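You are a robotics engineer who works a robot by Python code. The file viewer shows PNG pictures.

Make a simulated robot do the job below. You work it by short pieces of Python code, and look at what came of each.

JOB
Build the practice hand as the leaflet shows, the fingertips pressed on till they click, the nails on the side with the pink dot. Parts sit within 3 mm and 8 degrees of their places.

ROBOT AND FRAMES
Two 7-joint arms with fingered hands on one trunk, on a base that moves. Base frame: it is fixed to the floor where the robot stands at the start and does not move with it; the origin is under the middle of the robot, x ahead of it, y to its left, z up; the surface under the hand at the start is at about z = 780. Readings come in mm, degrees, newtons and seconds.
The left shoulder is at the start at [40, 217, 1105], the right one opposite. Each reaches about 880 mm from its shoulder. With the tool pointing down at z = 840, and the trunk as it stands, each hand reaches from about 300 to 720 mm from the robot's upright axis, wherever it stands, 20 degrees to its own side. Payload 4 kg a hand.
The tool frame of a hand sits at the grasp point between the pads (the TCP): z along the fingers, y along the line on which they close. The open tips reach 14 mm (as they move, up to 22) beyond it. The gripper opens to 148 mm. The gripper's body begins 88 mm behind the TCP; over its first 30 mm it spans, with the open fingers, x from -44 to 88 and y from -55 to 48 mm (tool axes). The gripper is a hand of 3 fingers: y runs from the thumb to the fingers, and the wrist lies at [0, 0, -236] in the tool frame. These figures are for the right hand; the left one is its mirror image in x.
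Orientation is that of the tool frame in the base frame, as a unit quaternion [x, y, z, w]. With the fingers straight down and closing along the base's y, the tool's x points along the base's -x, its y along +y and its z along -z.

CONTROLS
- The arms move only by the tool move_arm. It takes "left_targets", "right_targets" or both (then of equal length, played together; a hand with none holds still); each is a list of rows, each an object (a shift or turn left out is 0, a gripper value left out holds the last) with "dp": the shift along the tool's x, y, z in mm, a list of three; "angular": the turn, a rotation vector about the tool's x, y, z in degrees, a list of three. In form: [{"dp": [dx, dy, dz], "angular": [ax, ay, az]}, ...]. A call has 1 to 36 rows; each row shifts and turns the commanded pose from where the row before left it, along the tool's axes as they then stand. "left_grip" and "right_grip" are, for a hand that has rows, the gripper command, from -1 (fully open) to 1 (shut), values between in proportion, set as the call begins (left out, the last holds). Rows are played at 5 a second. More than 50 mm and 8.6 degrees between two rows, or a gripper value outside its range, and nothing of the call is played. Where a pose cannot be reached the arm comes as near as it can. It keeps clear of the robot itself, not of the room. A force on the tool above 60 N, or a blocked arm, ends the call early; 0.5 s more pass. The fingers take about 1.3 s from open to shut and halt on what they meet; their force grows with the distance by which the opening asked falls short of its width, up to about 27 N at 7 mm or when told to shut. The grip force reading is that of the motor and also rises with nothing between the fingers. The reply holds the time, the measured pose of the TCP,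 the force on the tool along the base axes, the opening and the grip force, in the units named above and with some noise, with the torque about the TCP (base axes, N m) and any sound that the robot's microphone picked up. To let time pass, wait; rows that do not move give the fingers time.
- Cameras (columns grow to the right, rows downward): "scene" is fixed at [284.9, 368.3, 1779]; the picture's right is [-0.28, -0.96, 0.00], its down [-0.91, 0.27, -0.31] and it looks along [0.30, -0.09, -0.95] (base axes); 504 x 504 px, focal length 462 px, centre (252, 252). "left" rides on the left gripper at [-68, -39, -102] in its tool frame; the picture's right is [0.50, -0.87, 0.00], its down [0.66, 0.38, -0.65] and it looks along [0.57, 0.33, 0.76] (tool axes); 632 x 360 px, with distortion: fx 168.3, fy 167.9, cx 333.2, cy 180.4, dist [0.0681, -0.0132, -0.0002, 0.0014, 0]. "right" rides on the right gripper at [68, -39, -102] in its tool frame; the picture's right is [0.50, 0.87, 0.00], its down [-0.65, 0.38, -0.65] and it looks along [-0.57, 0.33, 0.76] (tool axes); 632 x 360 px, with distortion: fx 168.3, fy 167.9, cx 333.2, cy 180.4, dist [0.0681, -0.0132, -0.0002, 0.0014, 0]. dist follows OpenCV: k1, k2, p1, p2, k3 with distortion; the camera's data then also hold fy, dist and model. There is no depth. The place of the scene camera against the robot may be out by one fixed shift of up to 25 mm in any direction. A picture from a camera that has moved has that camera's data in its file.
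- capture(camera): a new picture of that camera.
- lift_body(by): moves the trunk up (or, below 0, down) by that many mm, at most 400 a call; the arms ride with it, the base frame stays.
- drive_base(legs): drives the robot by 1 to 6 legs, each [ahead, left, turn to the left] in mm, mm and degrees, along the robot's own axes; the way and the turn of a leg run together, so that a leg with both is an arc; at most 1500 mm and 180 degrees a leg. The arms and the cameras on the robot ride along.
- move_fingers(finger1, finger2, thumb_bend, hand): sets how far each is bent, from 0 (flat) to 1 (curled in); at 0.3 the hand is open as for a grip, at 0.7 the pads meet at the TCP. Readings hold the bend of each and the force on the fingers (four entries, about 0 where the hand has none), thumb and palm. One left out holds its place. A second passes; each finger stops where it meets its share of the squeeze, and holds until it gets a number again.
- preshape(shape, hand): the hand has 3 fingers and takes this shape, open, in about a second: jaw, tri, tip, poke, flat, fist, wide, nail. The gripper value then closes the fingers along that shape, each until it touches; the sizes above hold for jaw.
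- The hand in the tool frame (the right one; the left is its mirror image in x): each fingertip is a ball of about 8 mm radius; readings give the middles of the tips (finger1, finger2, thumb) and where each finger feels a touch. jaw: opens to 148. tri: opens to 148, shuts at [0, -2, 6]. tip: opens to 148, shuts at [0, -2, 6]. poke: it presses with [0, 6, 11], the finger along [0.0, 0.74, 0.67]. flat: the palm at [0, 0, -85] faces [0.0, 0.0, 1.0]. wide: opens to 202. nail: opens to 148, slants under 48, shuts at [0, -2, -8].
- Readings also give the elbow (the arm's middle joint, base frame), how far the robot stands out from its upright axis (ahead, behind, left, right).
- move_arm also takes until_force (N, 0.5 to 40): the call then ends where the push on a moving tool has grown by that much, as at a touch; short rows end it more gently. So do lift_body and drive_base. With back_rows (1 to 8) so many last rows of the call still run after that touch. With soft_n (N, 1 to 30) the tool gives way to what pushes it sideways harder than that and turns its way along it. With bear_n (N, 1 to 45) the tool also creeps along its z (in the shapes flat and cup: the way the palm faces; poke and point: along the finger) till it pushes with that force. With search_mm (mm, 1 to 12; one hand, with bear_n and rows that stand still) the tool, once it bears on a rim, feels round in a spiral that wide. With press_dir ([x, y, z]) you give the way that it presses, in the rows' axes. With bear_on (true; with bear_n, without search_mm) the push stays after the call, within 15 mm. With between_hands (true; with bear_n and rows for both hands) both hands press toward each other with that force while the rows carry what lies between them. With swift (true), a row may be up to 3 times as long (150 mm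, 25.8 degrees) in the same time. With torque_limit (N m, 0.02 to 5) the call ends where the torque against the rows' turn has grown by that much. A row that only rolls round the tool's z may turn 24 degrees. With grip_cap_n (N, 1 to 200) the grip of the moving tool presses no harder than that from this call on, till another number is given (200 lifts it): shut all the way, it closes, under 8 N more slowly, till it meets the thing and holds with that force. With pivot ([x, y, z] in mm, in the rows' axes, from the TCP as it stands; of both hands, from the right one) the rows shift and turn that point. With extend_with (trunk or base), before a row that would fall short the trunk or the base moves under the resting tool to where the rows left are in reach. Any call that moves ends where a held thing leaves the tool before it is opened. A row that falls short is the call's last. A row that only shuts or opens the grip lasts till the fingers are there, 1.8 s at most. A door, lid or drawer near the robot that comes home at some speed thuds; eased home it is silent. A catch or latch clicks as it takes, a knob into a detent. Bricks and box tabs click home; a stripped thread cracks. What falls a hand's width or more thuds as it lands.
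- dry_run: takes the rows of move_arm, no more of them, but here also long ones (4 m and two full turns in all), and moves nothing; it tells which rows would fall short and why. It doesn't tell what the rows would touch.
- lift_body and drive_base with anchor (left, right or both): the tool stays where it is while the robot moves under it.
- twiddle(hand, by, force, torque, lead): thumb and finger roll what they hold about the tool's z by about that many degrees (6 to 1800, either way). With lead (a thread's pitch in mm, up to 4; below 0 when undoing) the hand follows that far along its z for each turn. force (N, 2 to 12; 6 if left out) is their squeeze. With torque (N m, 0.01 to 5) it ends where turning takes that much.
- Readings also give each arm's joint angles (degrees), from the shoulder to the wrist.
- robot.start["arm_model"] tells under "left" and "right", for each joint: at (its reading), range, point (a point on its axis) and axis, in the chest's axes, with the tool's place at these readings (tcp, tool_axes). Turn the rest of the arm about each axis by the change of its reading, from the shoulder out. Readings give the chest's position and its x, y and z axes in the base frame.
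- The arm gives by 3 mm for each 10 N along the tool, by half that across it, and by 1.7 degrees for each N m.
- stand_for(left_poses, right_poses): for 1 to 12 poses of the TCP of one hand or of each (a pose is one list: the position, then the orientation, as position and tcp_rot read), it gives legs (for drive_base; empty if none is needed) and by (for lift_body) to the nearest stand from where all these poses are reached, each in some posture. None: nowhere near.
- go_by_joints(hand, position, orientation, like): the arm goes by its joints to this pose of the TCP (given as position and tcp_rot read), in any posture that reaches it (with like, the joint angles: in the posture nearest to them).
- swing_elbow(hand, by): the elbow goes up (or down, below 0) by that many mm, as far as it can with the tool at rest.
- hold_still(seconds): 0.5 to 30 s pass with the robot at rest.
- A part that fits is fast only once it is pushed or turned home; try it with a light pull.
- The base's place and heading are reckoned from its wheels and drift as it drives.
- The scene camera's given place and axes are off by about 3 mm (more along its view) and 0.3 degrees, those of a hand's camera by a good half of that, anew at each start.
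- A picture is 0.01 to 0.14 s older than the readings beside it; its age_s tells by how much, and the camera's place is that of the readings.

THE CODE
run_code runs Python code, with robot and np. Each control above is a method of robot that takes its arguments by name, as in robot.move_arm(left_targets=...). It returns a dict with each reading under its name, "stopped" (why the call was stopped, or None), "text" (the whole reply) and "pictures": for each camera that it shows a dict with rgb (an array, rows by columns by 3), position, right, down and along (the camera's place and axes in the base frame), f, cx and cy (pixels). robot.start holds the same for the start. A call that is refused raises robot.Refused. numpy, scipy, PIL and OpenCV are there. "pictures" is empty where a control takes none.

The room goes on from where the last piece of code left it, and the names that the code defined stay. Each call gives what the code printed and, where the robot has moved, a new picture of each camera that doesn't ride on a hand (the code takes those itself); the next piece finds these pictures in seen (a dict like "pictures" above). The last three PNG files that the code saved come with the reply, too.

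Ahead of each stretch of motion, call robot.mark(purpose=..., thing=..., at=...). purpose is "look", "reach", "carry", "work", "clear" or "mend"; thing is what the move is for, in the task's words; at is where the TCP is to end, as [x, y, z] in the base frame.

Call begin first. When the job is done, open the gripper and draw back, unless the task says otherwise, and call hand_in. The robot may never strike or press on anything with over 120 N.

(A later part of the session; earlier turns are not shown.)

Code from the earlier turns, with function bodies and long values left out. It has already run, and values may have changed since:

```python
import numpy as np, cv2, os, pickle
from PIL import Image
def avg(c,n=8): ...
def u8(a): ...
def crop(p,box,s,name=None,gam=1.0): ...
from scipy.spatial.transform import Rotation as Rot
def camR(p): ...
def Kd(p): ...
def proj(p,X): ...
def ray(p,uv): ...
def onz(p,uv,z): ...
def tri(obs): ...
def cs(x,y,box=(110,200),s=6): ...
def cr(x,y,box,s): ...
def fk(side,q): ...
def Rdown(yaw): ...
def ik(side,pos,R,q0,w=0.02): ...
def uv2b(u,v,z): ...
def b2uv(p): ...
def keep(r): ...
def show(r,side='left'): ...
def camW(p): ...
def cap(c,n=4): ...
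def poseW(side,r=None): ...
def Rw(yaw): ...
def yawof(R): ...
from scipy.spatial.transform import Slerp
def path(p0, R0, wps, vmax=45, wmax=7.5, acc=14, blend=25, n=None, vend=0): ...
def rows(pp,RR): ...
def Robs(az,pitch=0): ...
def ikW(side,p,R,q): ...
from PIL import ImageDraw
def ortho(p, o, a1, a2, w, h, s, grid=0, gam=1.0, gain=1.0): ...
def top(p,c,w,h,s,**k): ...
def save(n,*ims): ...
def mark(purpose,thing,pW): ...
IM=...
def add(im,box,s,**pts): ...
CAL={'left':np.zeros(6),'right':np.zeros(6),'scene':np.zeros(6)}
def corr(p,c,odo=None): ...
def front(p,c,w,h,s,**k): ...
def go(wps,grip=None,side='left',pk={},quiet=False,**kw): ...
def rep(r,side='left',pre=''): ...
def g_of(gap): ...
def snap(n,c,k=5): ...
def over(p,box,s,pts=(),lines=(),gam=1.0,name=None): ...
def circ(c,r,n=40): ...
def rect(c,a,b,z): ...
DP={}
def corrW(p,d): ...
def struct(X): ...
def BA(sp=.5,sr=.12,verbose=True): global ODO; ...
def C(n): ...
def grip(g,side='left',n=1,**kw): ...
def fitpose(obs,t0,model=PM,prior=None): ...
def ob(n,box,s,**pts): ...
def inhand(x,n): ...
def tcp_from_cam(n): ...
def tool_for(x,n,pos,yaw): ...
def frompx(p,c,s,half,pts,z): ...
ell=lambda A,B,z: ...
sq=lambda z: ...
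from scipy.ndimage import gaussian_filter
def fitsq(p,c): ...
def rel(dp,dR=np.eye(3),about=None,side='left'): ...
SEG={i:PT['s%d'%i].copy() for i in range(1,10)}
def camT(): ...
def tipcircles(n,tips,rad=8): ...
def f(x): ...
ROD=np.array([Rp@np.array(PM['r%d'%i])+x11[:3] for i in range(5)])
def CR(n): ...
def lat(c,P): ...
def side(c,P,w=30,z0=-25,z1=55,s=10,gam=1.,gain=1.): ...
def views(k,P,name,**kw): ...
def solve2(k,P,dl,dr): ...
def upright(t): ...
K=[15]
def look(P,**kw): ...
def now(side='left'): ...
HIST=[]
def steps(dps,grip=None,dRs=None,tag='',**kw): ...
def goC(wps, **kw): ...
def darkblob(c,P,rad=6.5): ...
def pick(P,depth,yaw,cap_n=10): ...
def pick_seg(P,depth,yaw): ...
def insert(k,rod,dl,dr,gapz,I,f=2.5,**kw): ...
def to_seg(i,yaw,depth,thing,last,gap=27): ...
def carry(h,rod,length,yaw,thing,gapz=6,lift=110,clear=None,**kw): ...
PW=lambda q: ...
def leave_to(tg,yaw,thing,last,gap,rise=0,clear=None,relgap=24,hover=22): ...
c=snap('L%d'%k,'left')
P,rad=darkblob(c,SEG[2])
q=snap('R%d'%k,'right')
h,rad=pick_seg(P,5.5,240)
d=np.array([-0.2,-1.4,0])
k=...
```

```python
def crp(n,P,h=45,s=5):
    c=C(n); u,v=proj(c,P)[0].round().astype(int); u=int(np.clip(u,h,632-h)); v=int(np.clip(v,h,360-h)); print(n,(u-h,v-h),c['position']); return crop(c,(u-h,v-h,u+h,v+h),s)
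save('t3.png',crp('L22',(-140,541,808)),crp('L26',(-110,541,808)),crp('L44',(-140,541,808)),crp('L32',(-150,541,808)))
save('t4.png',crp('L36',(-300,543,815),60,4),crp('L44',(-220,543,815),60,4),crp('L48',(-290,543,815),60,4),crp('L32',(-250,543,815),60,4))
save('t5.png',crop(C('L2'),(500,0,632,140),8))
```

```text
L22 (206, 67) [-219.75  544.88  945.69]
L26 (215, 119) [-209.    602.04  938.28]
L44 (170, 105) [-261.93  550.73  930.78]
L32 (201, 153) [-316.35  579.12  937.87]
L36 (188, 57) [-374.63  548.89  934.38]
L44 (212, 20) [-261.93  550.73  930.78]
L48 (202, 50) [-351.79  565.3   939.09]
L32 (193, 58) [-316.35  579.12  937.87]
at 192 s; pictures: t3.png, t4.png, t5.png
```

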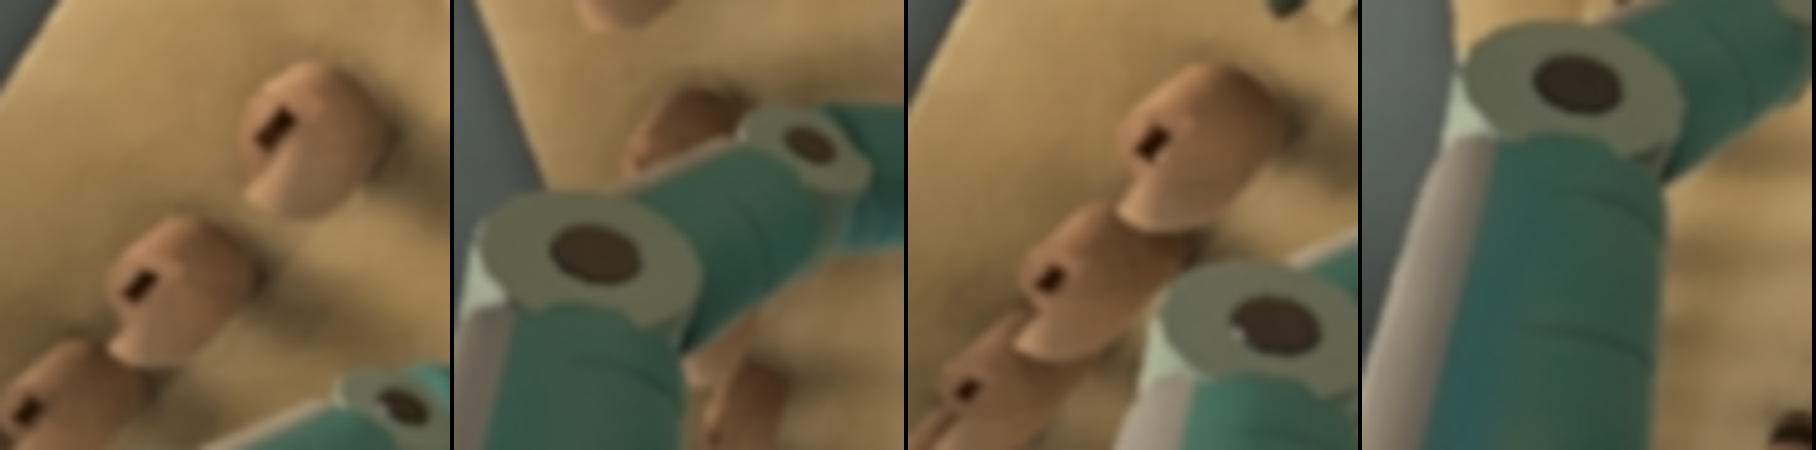

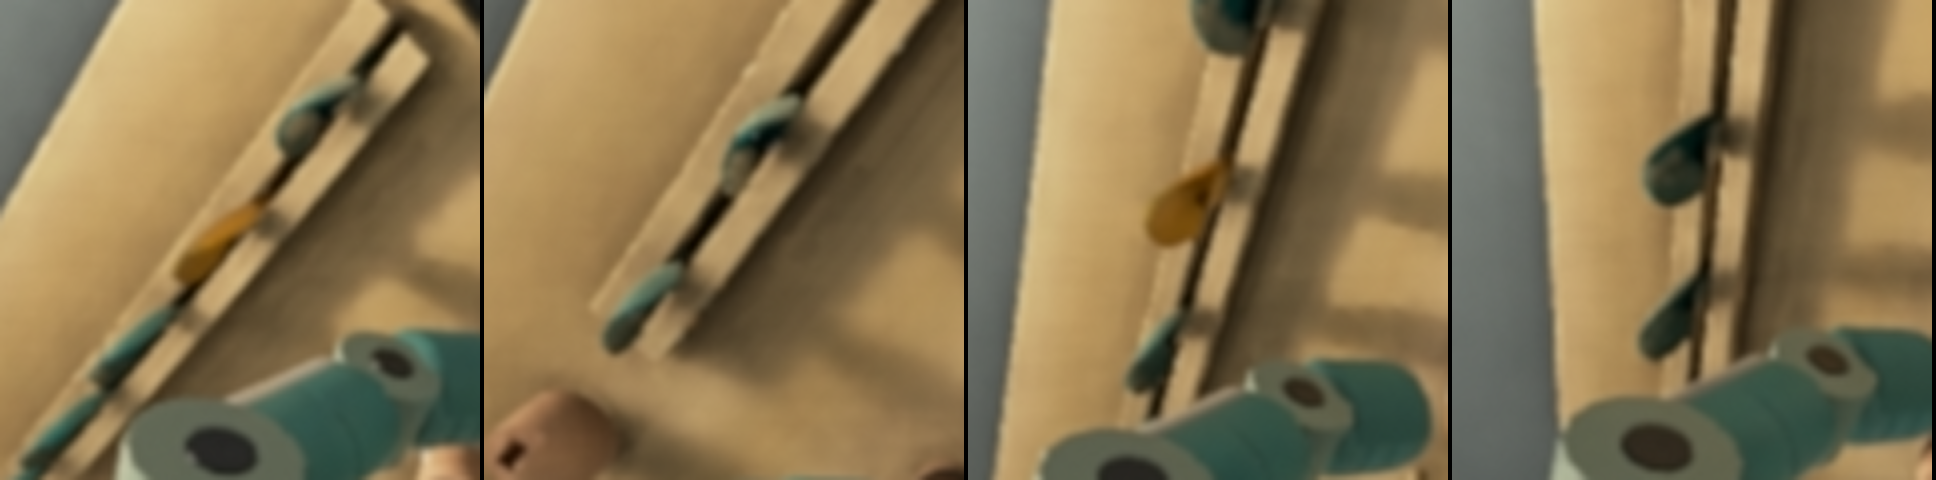

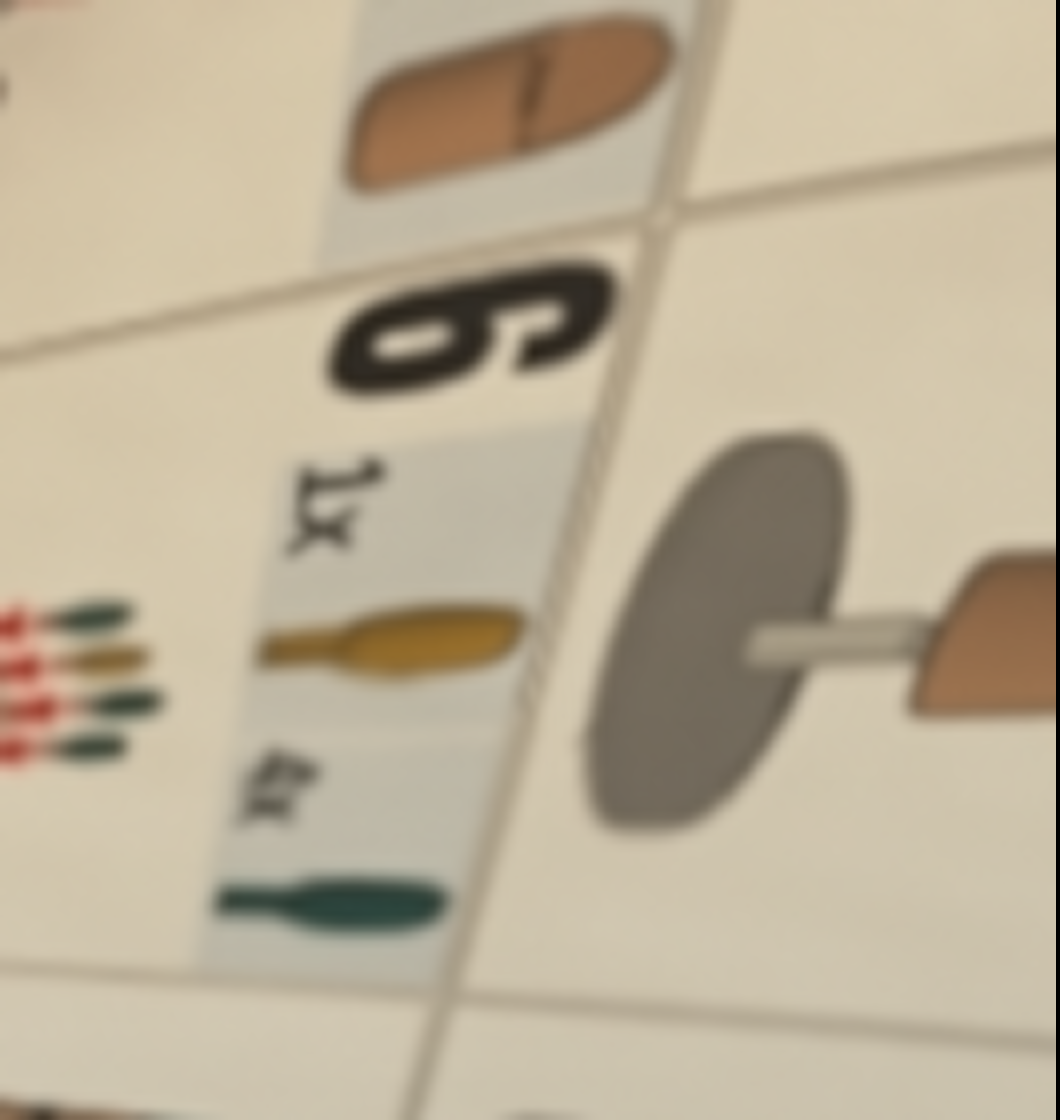

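```python
for nm,a,b in [('t1',(276,126),(245,144)),('t2',(140,286),(142,279)),('t3',(27,411),(59,389))]:
    o=[(C('L22'),cr(*a,(206,67),5)),(C('L44'),cr(*b,(170,105),5))]
    if nm=='t2': o.append((C('L18'),proj(C('L18'),(-119.8,537.6,806))[0]))
    if nm=='t3': o.append((C('L18'),proj(C('L18'),(-81.9,537.3,806))[0]))
    print(nm,tri(o))
print('top1',tri([(C('L22'),cr(252,200,(206,67),5)),(C('L44'),cr(1125-908,214,(170,105),5))]))
print('top2',tri([(C('L22'),cr(116,352,(206,67),5)),(C('L44'),cr(1022-908,345,(170,105),5)),(C('L18'),proj(C('L18'),(-110.5,540.7,806))[0])]))
save('t6.png',top(C('L22'),(-120,540,806),60,22,12,grid=10))
save('t7.png',top(C('L40'),(-45,540,806),60,22,12,grid=10))
# leaflet rectified from L2
lf=[(-349.4,843.8,780),(79,840.1,780)]
cS=corrW(corr(IM['S8'][1],CAL['scene']),DP['S'])
A=onz(cS,(91.5,271),780)[0]; B=onz(cS,(244,167.5),780)[0]
T=tri([(cS,(194.5,45.5)),(C('R2'),(346,17))])[0]; print(A,B,T)
e1=(B-A)/np.linalg.norm(B-A); e2=T-B; e2-=e1*(e2@e1); e2/=np.linalg.norm(e2)
save('t8.png',ortho(C('L2'),A+e1*150+e2*100,e1,e2,110,45,7))
```

```text
t1 (array([-159.13,  537.08,  810.75]), [array([-0.6 , -0.76]), array([0.71, 0.59])])
t2 (array([-120.47,  537.  ,  808.81]), [array([-0.67, -0.16]), array([1.63, 0.71]), array([-0.79, -1.41])])
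t3 (array([-83.42, 536.7 , 808.99]), [array([-0.44,  0.05]), array([1.34, 0.44]), array([-0.84, -1.05])])
top1 (array([-152.29,  540.53,  819.29]), [array([-0.96, -1.15]), array([1.12, 0.9 ])])
top2 (array([-113.68,  540.45,  817.85]), [array([-1.11, -0.28]), array([1.91, 0.7 ]), array([-0.61, -1.23])])
[-351.15  836.02  780.  ] [ 70.98 830.13 780.  ] [  72.15  980.6  1043.01]
at 192 s; pictures: t6.png, t7.png, t8.png
```

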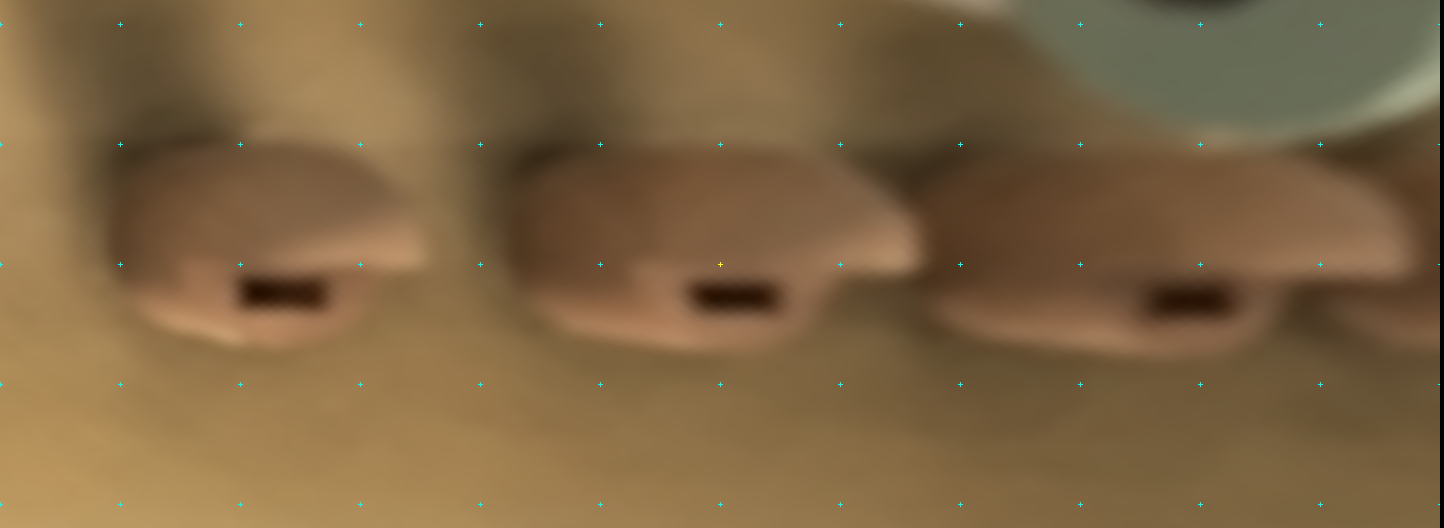

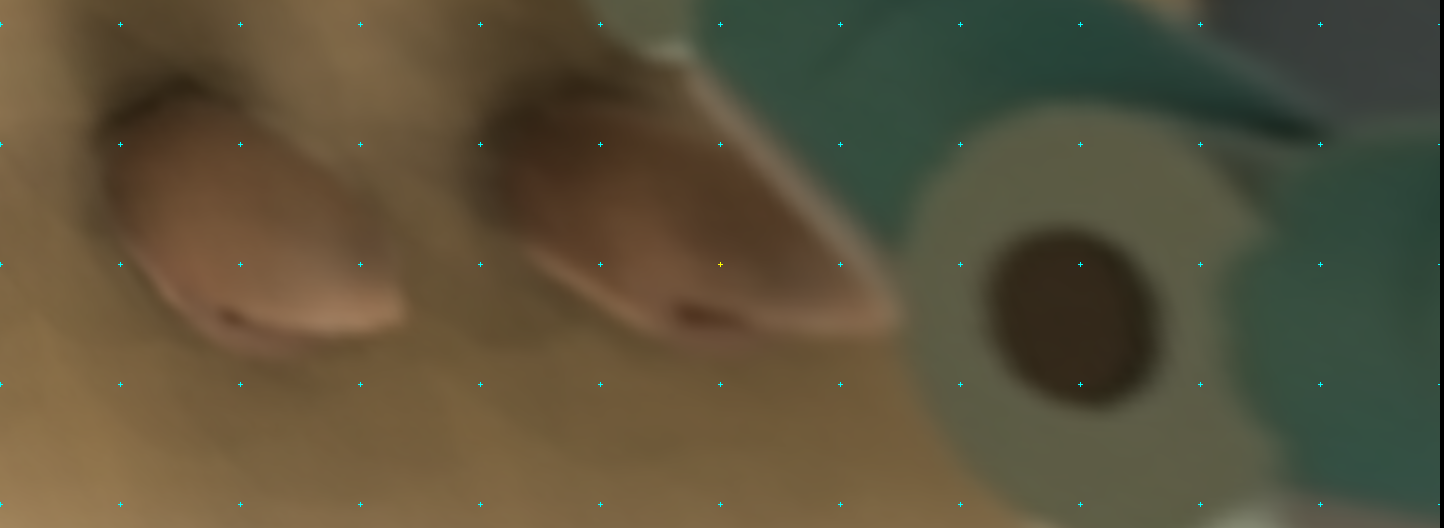

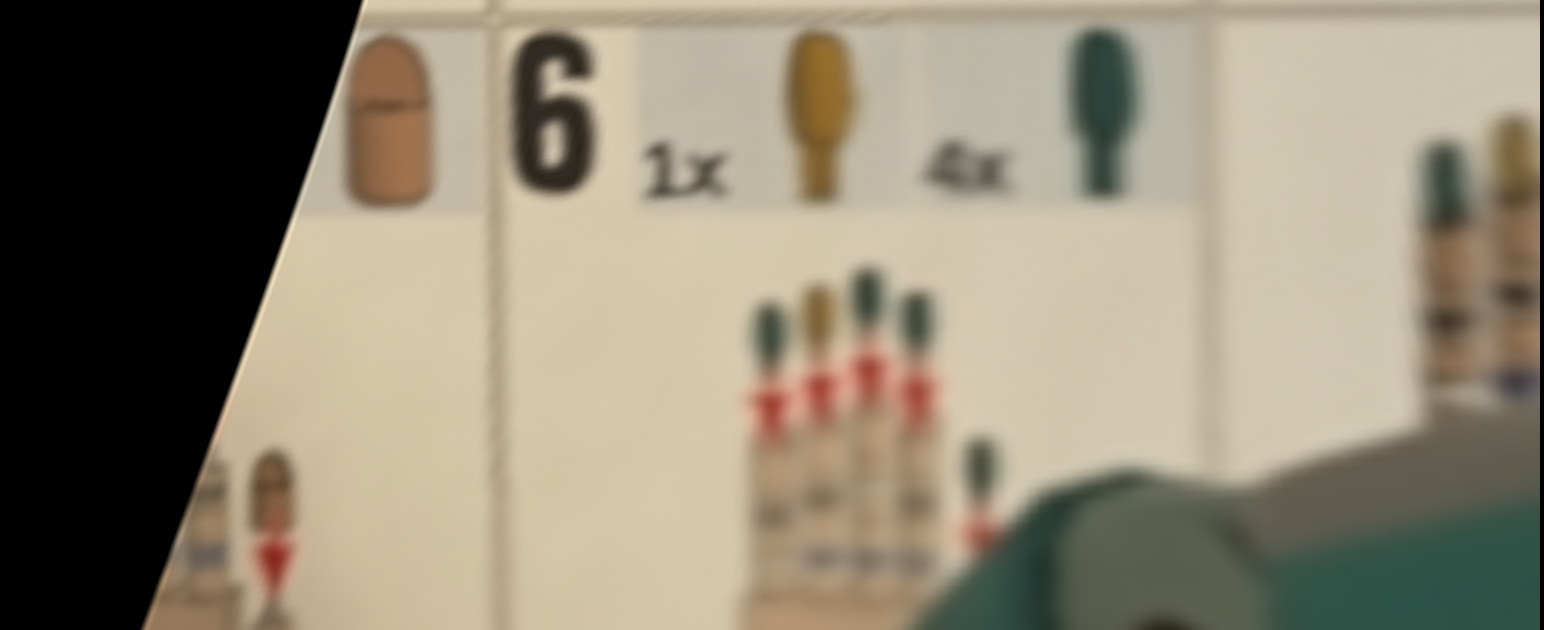

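```python
ZL=806.8
TIP={i:np.array([-157+37.4*(i-1),541.0-0.4*(i-1),ZL]) for i in range(1,6)}
def slotfit(c,P,rad=8):
    s=10; im=top(c,P,rad,rad,s).astype(float).mean(2); yy,xx=np.mgrid[:im.shape[0],:im.shape[1]]; X=(xx+.5)/s-rad; Y=rad-(yy+.5)/s
    g=gaussian_filter(im,(6,15))-gaussian_filter(im,(25,25)); i=np.unravel_index(np.argmin(g+1e3*(np.hypot(X,Y)>4.5)),im.shape); cx,cy=X[i],Y[i]; a=0
    for it in range(6):
        x=(X-cx)*np.cos(a)+(Y-cy)*np.sin(a); y=-(X-cx)*np.sin(a)+(Y-cy)*np.cos(a); box=(abs(x)<5)&(abs(y)<2.4)
        lo=np.percentile(im[box],6); hi=np.percentile(im[box&((abs(y)>1.9)|(abs(x)>4.4))],35)
        w=np.clip(((lo+hi)/2-im)/(hi-lo)*3+.5,0,1)*box; W=w.sum(); cx,cy=(w*X).sum()/W,(w*Y).sum()/W
        Cv=np.cov(np.c_[X.ravel()-cx,Y.ravel()-cy].T,aweights=w.ravel()+1e-12); ev,V=np.linalg.eigh(Cv); a=np.arctan(V[1,1]/V[0,1])
    return np.array(P)+[cx,cy,0],np.degrees(a),np.sqrt(12*ev[::-1])
def slotbox(S,a,L=7.4,W=2.5):
    e=np.array([np.cos(np.radians(a)),np.sin(np.radians(a)),0]); n=np.array([-e[1],e[0],0]); return np.array([S+e*L/2*i+n*W/2*j for i,j in[(1,1),(1,-1),(-1,-1),(-1,1),(1,1)]])
def topov(c,P,w,s,lines=(),**kw):
    im=Image.fromarray(top(c,P,w,w,s,**kw)); d=ImageDraw.Draw(im)
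    for L in lines: d.line([((p[0]-P[0]+w)*s,(w-p[1]+P[1])*s) for p in L],fill=(0,255,0))
    return np.array(im)
def see_tip(i):
    K[0]+=1; k=K[0]; c=snap('L%d'%k,'left'); S,a,sz=slotfit(c,TIP[i]+[0,-4,0]); ax=S+4*np.array([-np.sin(np.radians(a)),np.cos(np.radians(a)),0])
    print('slot',S,'yaw',a,'size',sz,'axis',ax,ax-TIP[i]); q=snap('R%d'%k,'right')
    save('v%d.png'%k,topov(c,TIP[i],25,14,[slotbox(S,a),circ(ax,8)]),crop(q,(270,55,400,195),5)); return ax,a
leave_to(TIP[1]+[0,0,2],244,'fingertip','white segment',27,hover=32)
ax,a=see_tip(1)
```

```text
open | t 192.8 stop None pos [337.82 604.66 990.3 ] yaw 240.1 F [ 0.02 -0.22  0.  ] gap 22.8 gf 0.1 ff [0.0, 0.1, 0.1, 0.0, 0.1, 0.0]
    >> left_mean force: [-0.09, -0.15, -0.11]
    >> right_mean force: [-0.03, 0.03, -0.02]
camtcp [-153.97  540.98  840.91] err [ 3.03 -0.02  0.11] tilt [ 0.11 -0.02] | t 197.5 stop None pos [-153.31  540.39  838.  ] yaw 244.0 F [-0.37  0.15  0.4 ] gap 26.7 gf 0.0 ff [0.0, 0.1, 0.1, 0.0, 0.0, 0.0]
slot [-156.32  538.24  806.8 ] yaw -2.6951410264105884 size [7.05 2.68] axis [-156.14  542.23  806.8 ] [0.86 1.23 0.  ]
at 197 s; pictures: scene, v52.png
```

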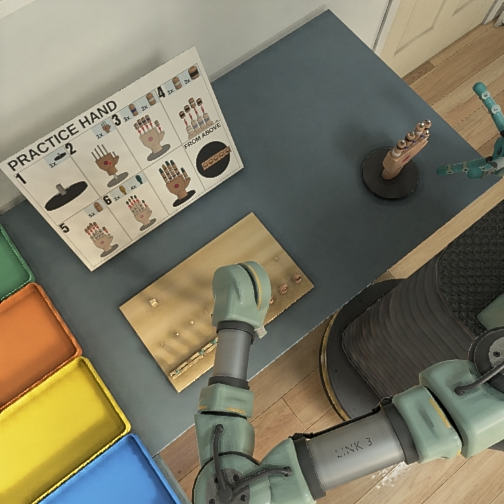

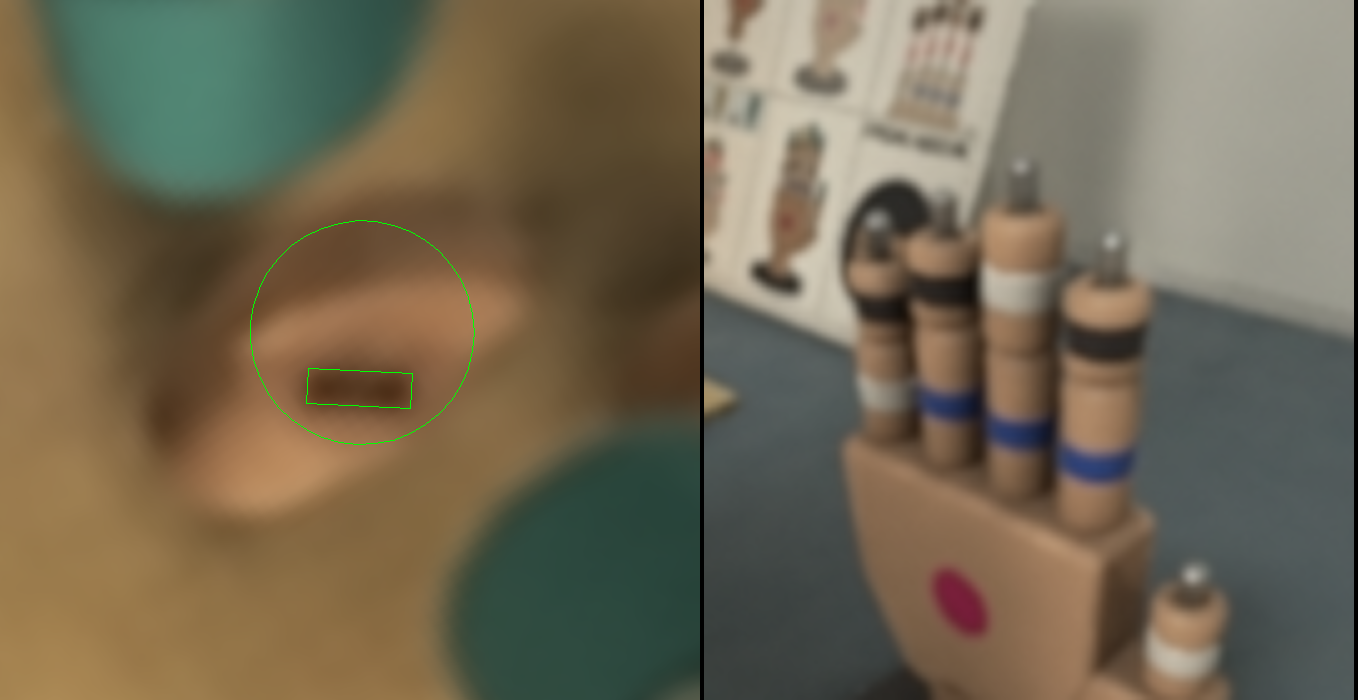

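```python
def blendpose(n):
    a,Ra=tcp_from_cam(n); p0,R0_=poseW('left'); dR=Rot.from_rotvec(Rot.from_matrix(R0_@Ra.T).as_rotvec()/2).as_matrix()
    c,q,od=IM[n]; q=dict(q); q['position']=(a+p0)/2+dR@(q['position']-a); q['right'],q['down'],q['along']=camR(q)@dR.T; IM[n]=(c,q,od)
def snap(n,c,k=5):
    IM[n]=(c,cap(c,k),0)
    if c=='left': blendpose(n)
    return C(n)
def now(side='left'):
    snap('t','left',1); return tcp_from_cam('t')
blendpose('L52'); S,a,sz=slotfit(C('L52'),TIP[1]+[0,-4,0]); ax=S+4*np.array([-np.sin(np.radians(a)),np.cos(np.radians(a)),0]); print(S,a,ax)
def pick_tip(ax,yaw,cap_n=14):
    k,c,p,R=pick(ax,4.5,yaw,cap_n); S,a,sz=slotfit(c,ax+[0,-4,0]); A=S+4*np.array([-np.sin(np.radians(a)),np.cos(np.radians(a)),0])
    print('slot',S,a,sz,'axis in tool',R.T@(A-p))
    save('g%d.png'%k,topov(c,ax,20,14,[slotbox(S,a),circ(A,8)],gam=.7),crop(c,(295,130,375,210),7,gam=.7)); return R.T@(A-p),a,yawof(R)
h,a,yw=pick_tip(ax+[0.8,0,0],244)
```

```text
[-156.66  537.51  806.8 ] -2.760252709469444 [-156.47  541.5   806.8 ]
camtcp [-156.2   543.32  808.57] err [-0.53  1.81  0.27] tilt [-0.34  0.2 ] | t 198.8 stop None pos [-155.76  543.72  807.7 ] yaw 244.1 F [-0.41  0.05 -1.1 ] gap 26.7 gf 0.0 ff [0.0, 0.0, 0.0, 0.1, 0.0, 0.1]
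grip | t 200.0 stop None pos [-155.65  543.46  807.5 ] yaw 244.1 F [-0.11 -0.82 -0.5 ] gap 13.2 gf 14.2 ff [11.3, 11.1, 0.0, 0.1, 11.8, 0.1]
    >> left_mean force: [-0.15, 0.03, -0.02]
    >> left_touch: [[-9.2, 5.0, 5.3], [6.3, 3.0, 5.8], [-1.2, -7.8, 4.9]]
    >> right_mean force: [-0.17, 0.07, 0.05]
   tips [[-12.7, 7.3, 5.1], [9.5, 6.0, 4.8], [0.6, -12.5, 4.3]]
slot [-156.58  537.72  806.8 ] -11.126731760316083 [6.65 2.43] axis in tool [-1.14  0.88  1.56]
at 200 s; pictures: scene, g53.png
```

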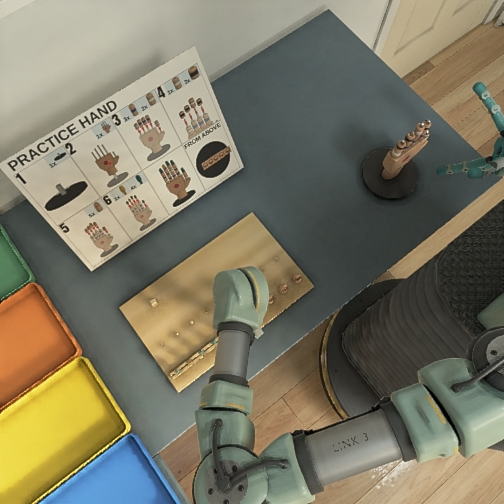

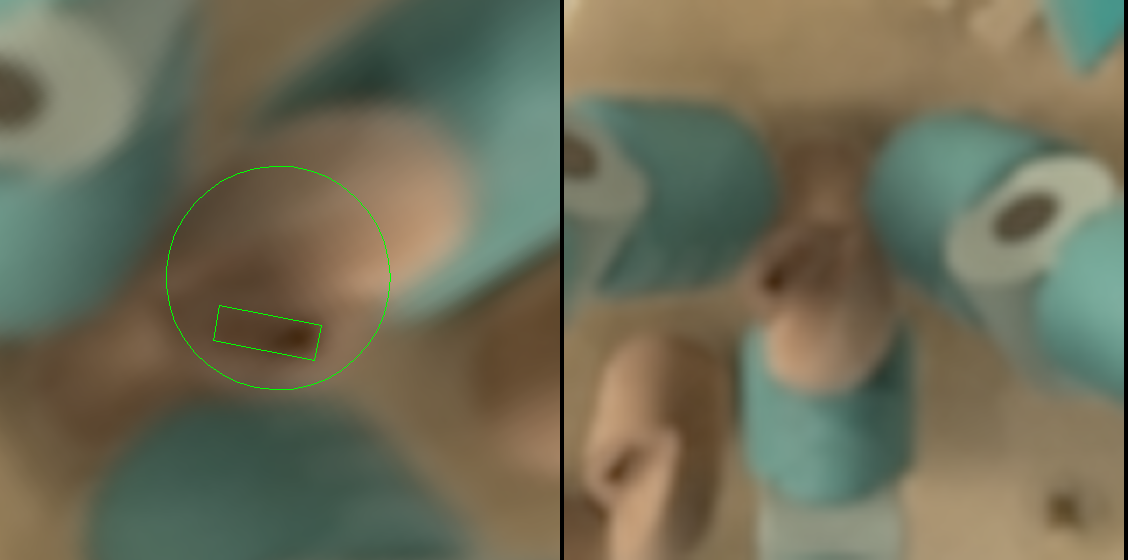

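```python
h=np.array([-1.2,0.3,1.56])
k=carry(h,ROD[2],19,250,'fingertip',gapz=7)
def inhand_slot(k,h):
    c=C('L%d'%k); p,R=tcp_from_cam('L%d'%k); A0=p+R@h; S,a,sz=slotfit(c,A0+[0,-4,0]); A=S+4*np.array([-np.sin(np.radians(a)),np.cos(np.radians(a)),0])
    print('slot',S,a,sz,'axis in tool',R.T@(A-p),'tool yaw',yawof(R))
    save('g%d.png'%k,topov(c,A0,15,18,[],gam=.7,grid=5),topov(c,A0,15,18,[slotbox(S,a),circ(A,8)],gam=.7),crop(c,(300,140,370,210),8,gam=.7)); return S,a
S,a=inhand_slot(k,h)
```

```text
camtcp [ 338.62  604.89 1012.26] err [-1.46 -0.61  1.09] tilt [ 0.38 -0.29] | t 205.4 stop None pos [ 338.79  603.85 1011.6 ] yaw 249.9 F [-0.32  0.02  0.2 ] gap 13.1 gf 14.0 ff [11.9, 11.0, 0.0, 0.1, 12.8, 0.0]
    >> left_touch: [[-8.8, 3.6, 5.4], [5.8, 2.7, 4.1], [-1.2, -8.2, 5.3]]
latL [ 0.61 -0.79  0.  ] latR [0.77 0.64 0.  ]
slot [ 341.69  600.61 1010.71] 29.224959690234115 [5.03 2.88] axis in tool [-0.36  1.31  1.57] tool yaw 249.85173069959563
at 205 s; pictures: scene, v54.png, g54.png
```

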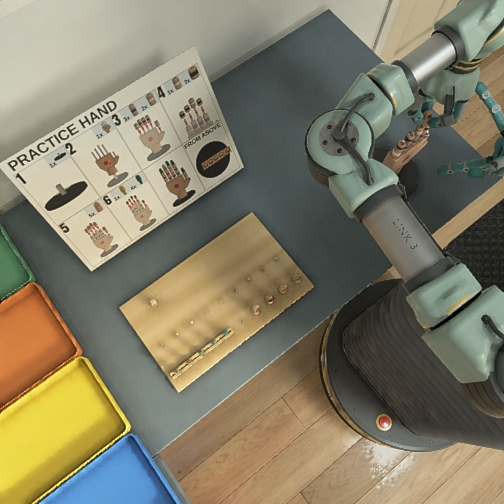

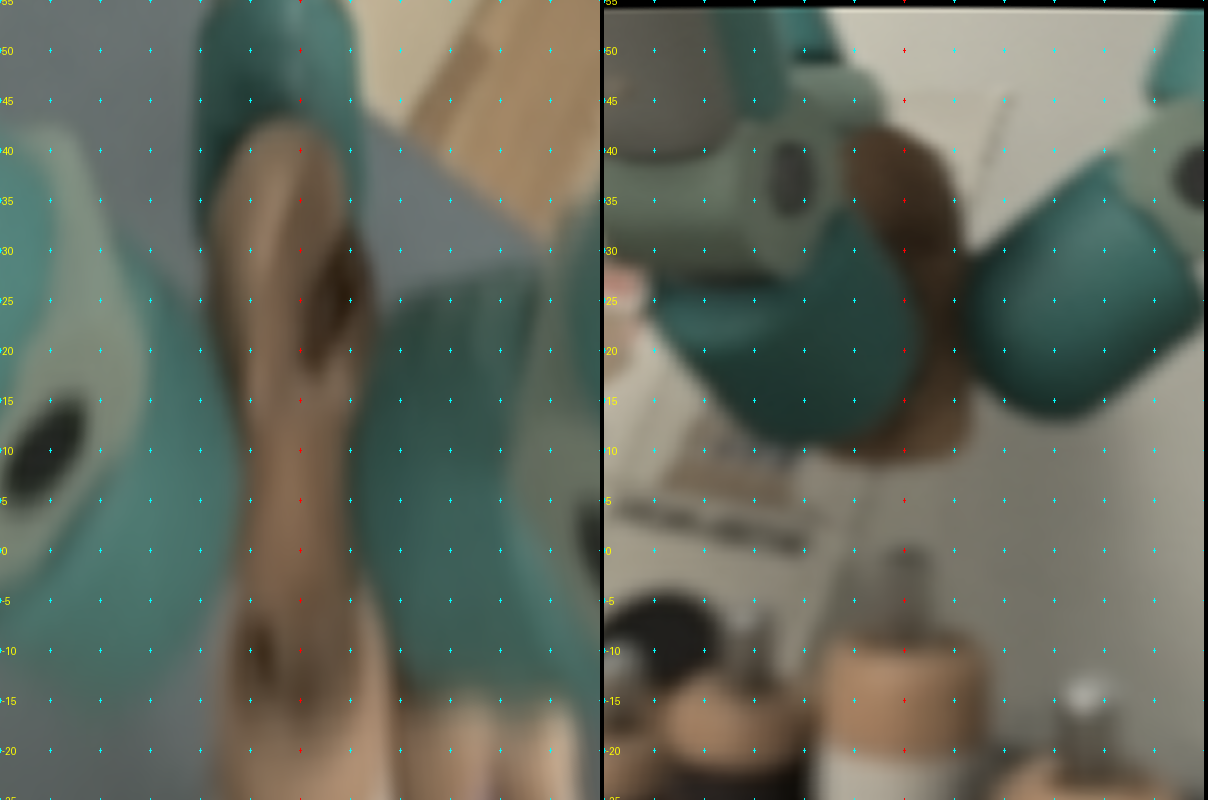

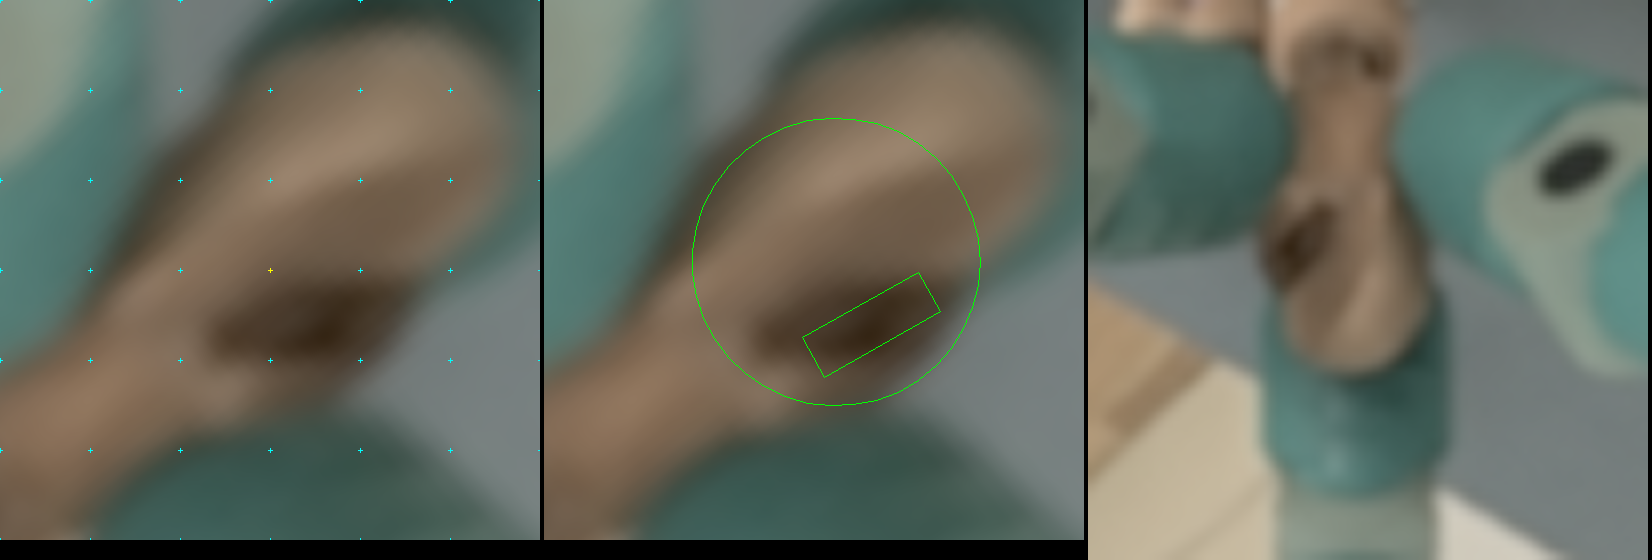

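```python
def sharp(p,sig=0.8,lam=0.02):
    a=np.pad(p['rgb'].astype(float),((16,16),(16,16),(0,0)),mode='reflect'); H,W=a.shape[:2]
    fy=np.fft.fftfreq(H)[:,None]; fx=np.fft.rfftfreq(W)[None,:]; f2=fx**2+fy**2; G=np.exp(-2*np.pi**2*sig**2*f2)
    Fl=G/(G*G+lam*f2*16)
    o=np.stack([np.fft.irfft2(np.fft.rfft2(a[...,i])*Fl,s=(H,W)) for i in range(3)],-1)[16:-16,16:-16]
    q=dict(p); q['rgb']=o.astype(np.float32); return q
snap('L54','left',20); snap('R54','right',20)
def logview(im):
    g=np.log(im.astype(float).mean(2)+8); lo,hi=np.percentile(g,[.5,99.5]); g=np.clip((g-lo)/(hi-lo),0,1)*255; return u8(np.repeat(g[...,None],3,2))
ims=[]
for n in ('L52','L53','L54'):
    c=sharp(C(n)); p,R=tcp_from_cam(n); A0=p+R@h if n!='L52' else ax
    ims.append(logview(top(c,A0,14,14,20)))
save('g55.png',*ims)
save('g56.png',crop(sharp(C('L54')),(300,140,370,210),10,gam=.7),side(sharp(CR('R54')),ROD[2],w=25,z0=-10,z1=48,s=12,gam=.6))
```

```text
at 205 s; pictures: g55.png, g56.png
```

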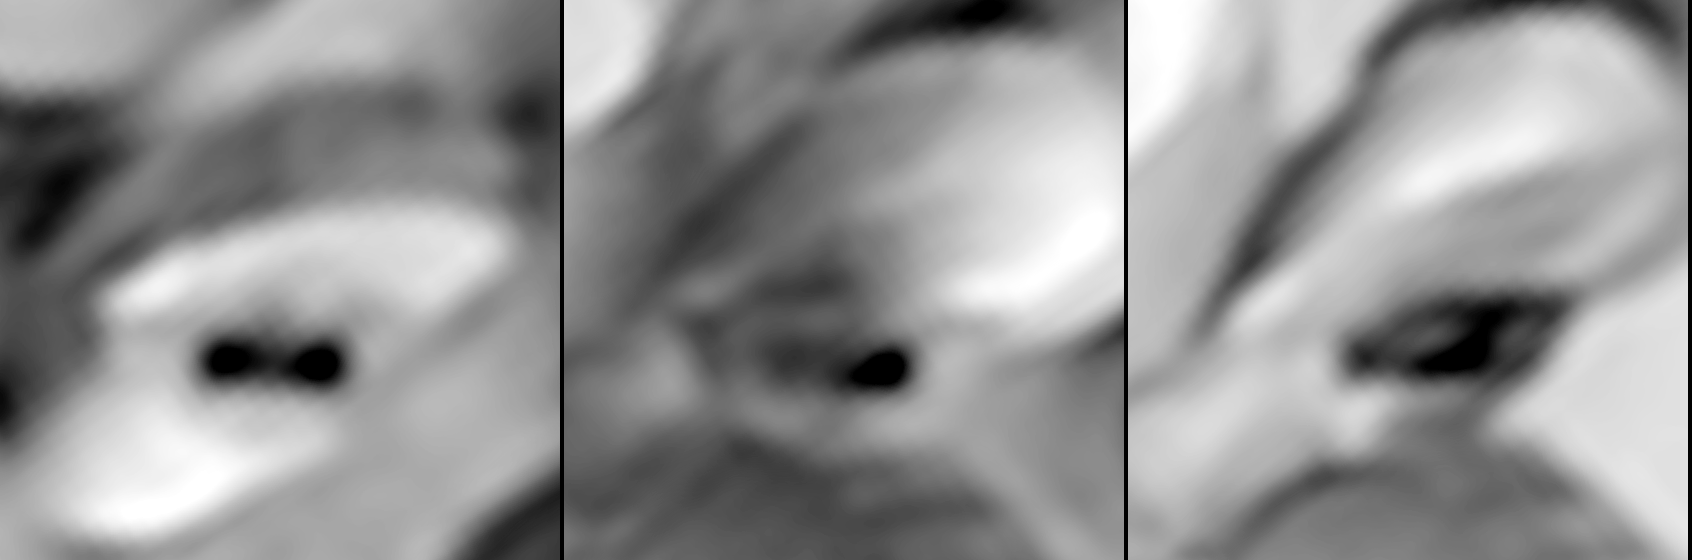

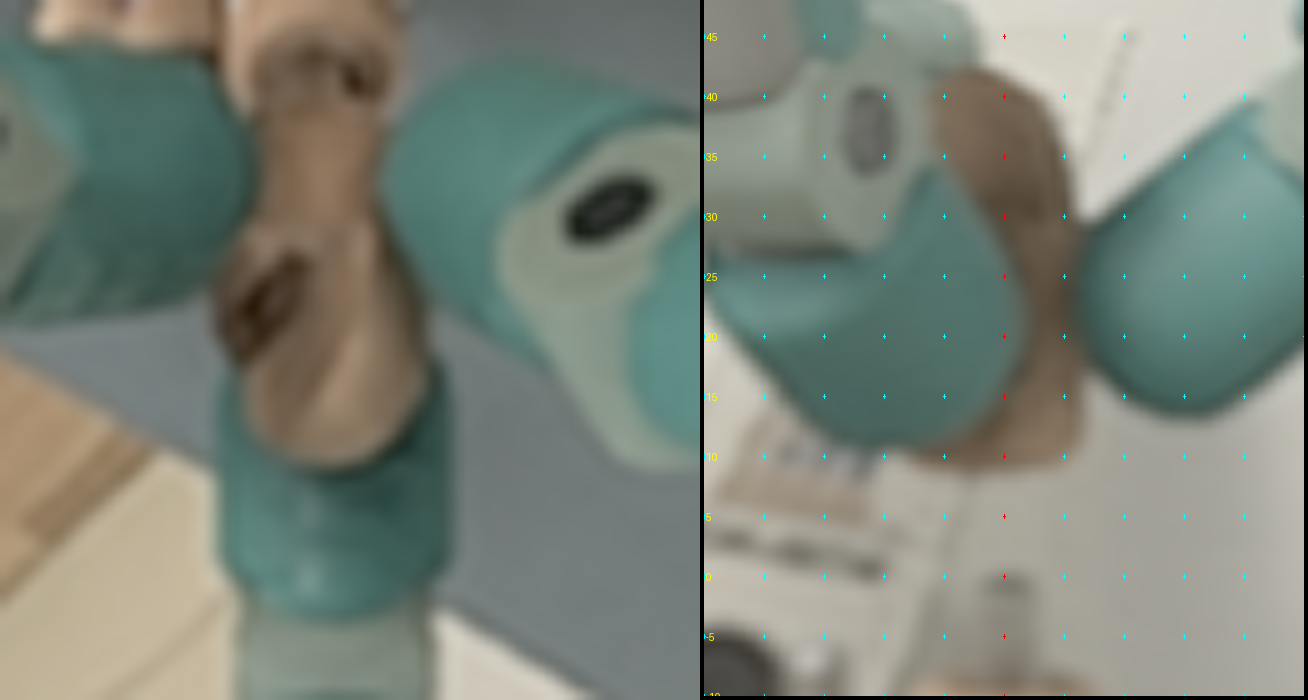

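```python
def turnz(deg): return Rot.from_euler('z',deg,degrees=True).as_matrix()
def nudge(d,dyaw=0,dR=None,about=None,n=3):
    p0,_=poseW('left'); a,_=now(); dR=turnz(dyaw) if dR is None else dR
    pt,Rt=rel(d,dR,about=about); R0_=poseW('left')[1]
    pp=np.linspace(p0,pt,n+1); RR=Slerp([0,1],Rot.from_matrix([R0_,Rt]))(np.linspace(0,1,n+1)).as_matrix()
    r=keep(robot.move_arm(left_targets=rows(pp,RR)+[{'dp':[0,0,0]}])); b,_=now(); HIST.append((pt-p0,b-a)); rep(r,pre='cmd %s got %s'%(pt-p0,b-a)); return r
nudge([1.7,0.1,-6.3],2)
look(ROD[2],z0=-30,z1=45)
```

```text
cmd [ 1.7  0.1 -6.3] got [ 1.24  0.43 -4.6 ] | t 206.3 stop None pos [ 340.51  605.22 1007.1 ] yaw 251.6 F [-0.63 -0.5   0.7 ] gap 13.1 gf 14.3 ff [11.8, 11.0, 0.0, 0.0, 12.8, 0.1]
    >> left_touch: [[-9.1, 4.3, 4.8], [6.5, 3.1, 5.3], [-0.5, -7.6, 4.9]]
latL [ 0.64 -0.77  0.  ] latR [0.77 0.64 0.  ]
at 206 s; pictures: scene, v55.png
```

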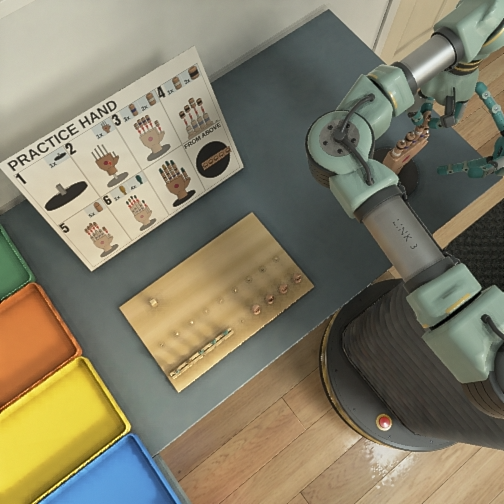

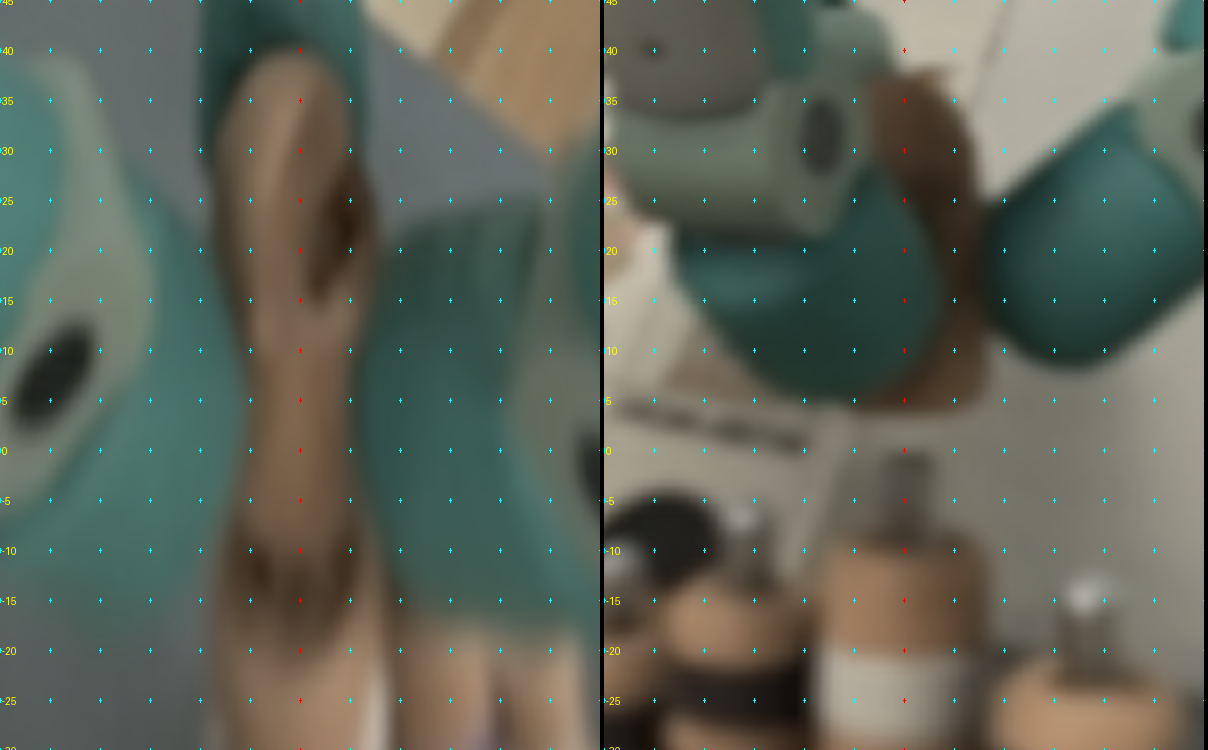

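```python
mark('work','fingertip',now()[0]-[0,0,14])
r=steps([[0.1,0,-2.5]]*2+[[0,0,-2]]*6,until_force=4)
look(ROD[2],z0=-30,z1=45)
```

```text
cmd [  0.2   0.  -17. ] got [ 1.52 -0.94 -8.14] camtcp [341.39 604.39 999.53] | t 208.0 stop stopped in row 6 (left hand): the force on the tool changed by as much as was asked; the commanded pose now lies on the row's line, as far along as the tool got pos [341.35 604.35 998.8 ] yaw 251.7 F [-0.48 -0.13  1.5 ] gap 13.2 gf 14.2 ff [12.4, 11.9, 0.1, 0.0, 13.6, 0.0]
    >> left_touch: [[-8.5, 4.4, 5.0], [6.6, 2.6, 4.5], [-1.3, -7.9, 4.9]]
    >> stopped in row 6 (left hand): the force on the tool changed by as much as was asked; the commanded pose now lies on the row's line, as far along as the tool got
latL [ 0.66 -0.75  0.  ] latR [0.77 0.64 0.  ]
at 208 s; pictures: scene, v56.png
```

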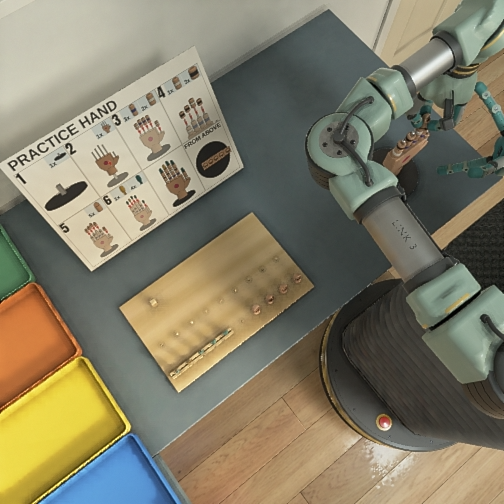

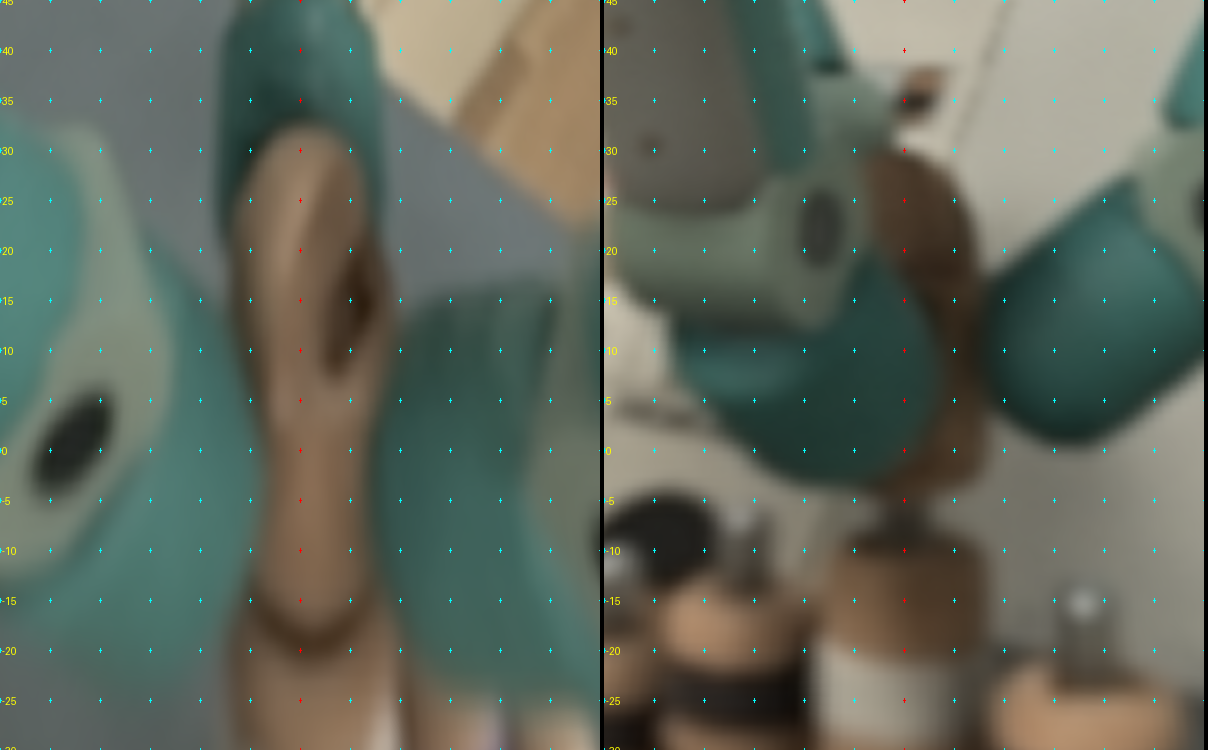

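```python
r=steps([[0,0,-1.5]]*8,until_force=18); print(r['left_fingertips'])
look(ROD[2],z0=-30,z1=45)
```

```text
cmd [  0.   0. -12.] got [ 0.53  0.17 -6.75] camtcp [341.92 604.56 992.78] | t 210.2 stop None pos [342.59 603.96 992.3 ] yaw 251.6 F [-1.12  0.98  9.9 ] gap 13.5 gf 14.0 ff [14.1, 12.4, 0.0, 0.1, 15.9, 0.1]
    >> left_touch: [[-8.8, 4.5, 4.9], [5.7, 2.9, 4.6], [-1.1, -8.6, 5.3]]
    >> heard: snap
[[-12.8, 7.7, 4.3], [11.2, 5.5, 4.6], [0.6, -13.1, 5.0]]
latL [ 0.66 -0.75  0.  ] latR [0.77 0.64 0.  ]
at 210 s; pictures: scene, v57.png
```

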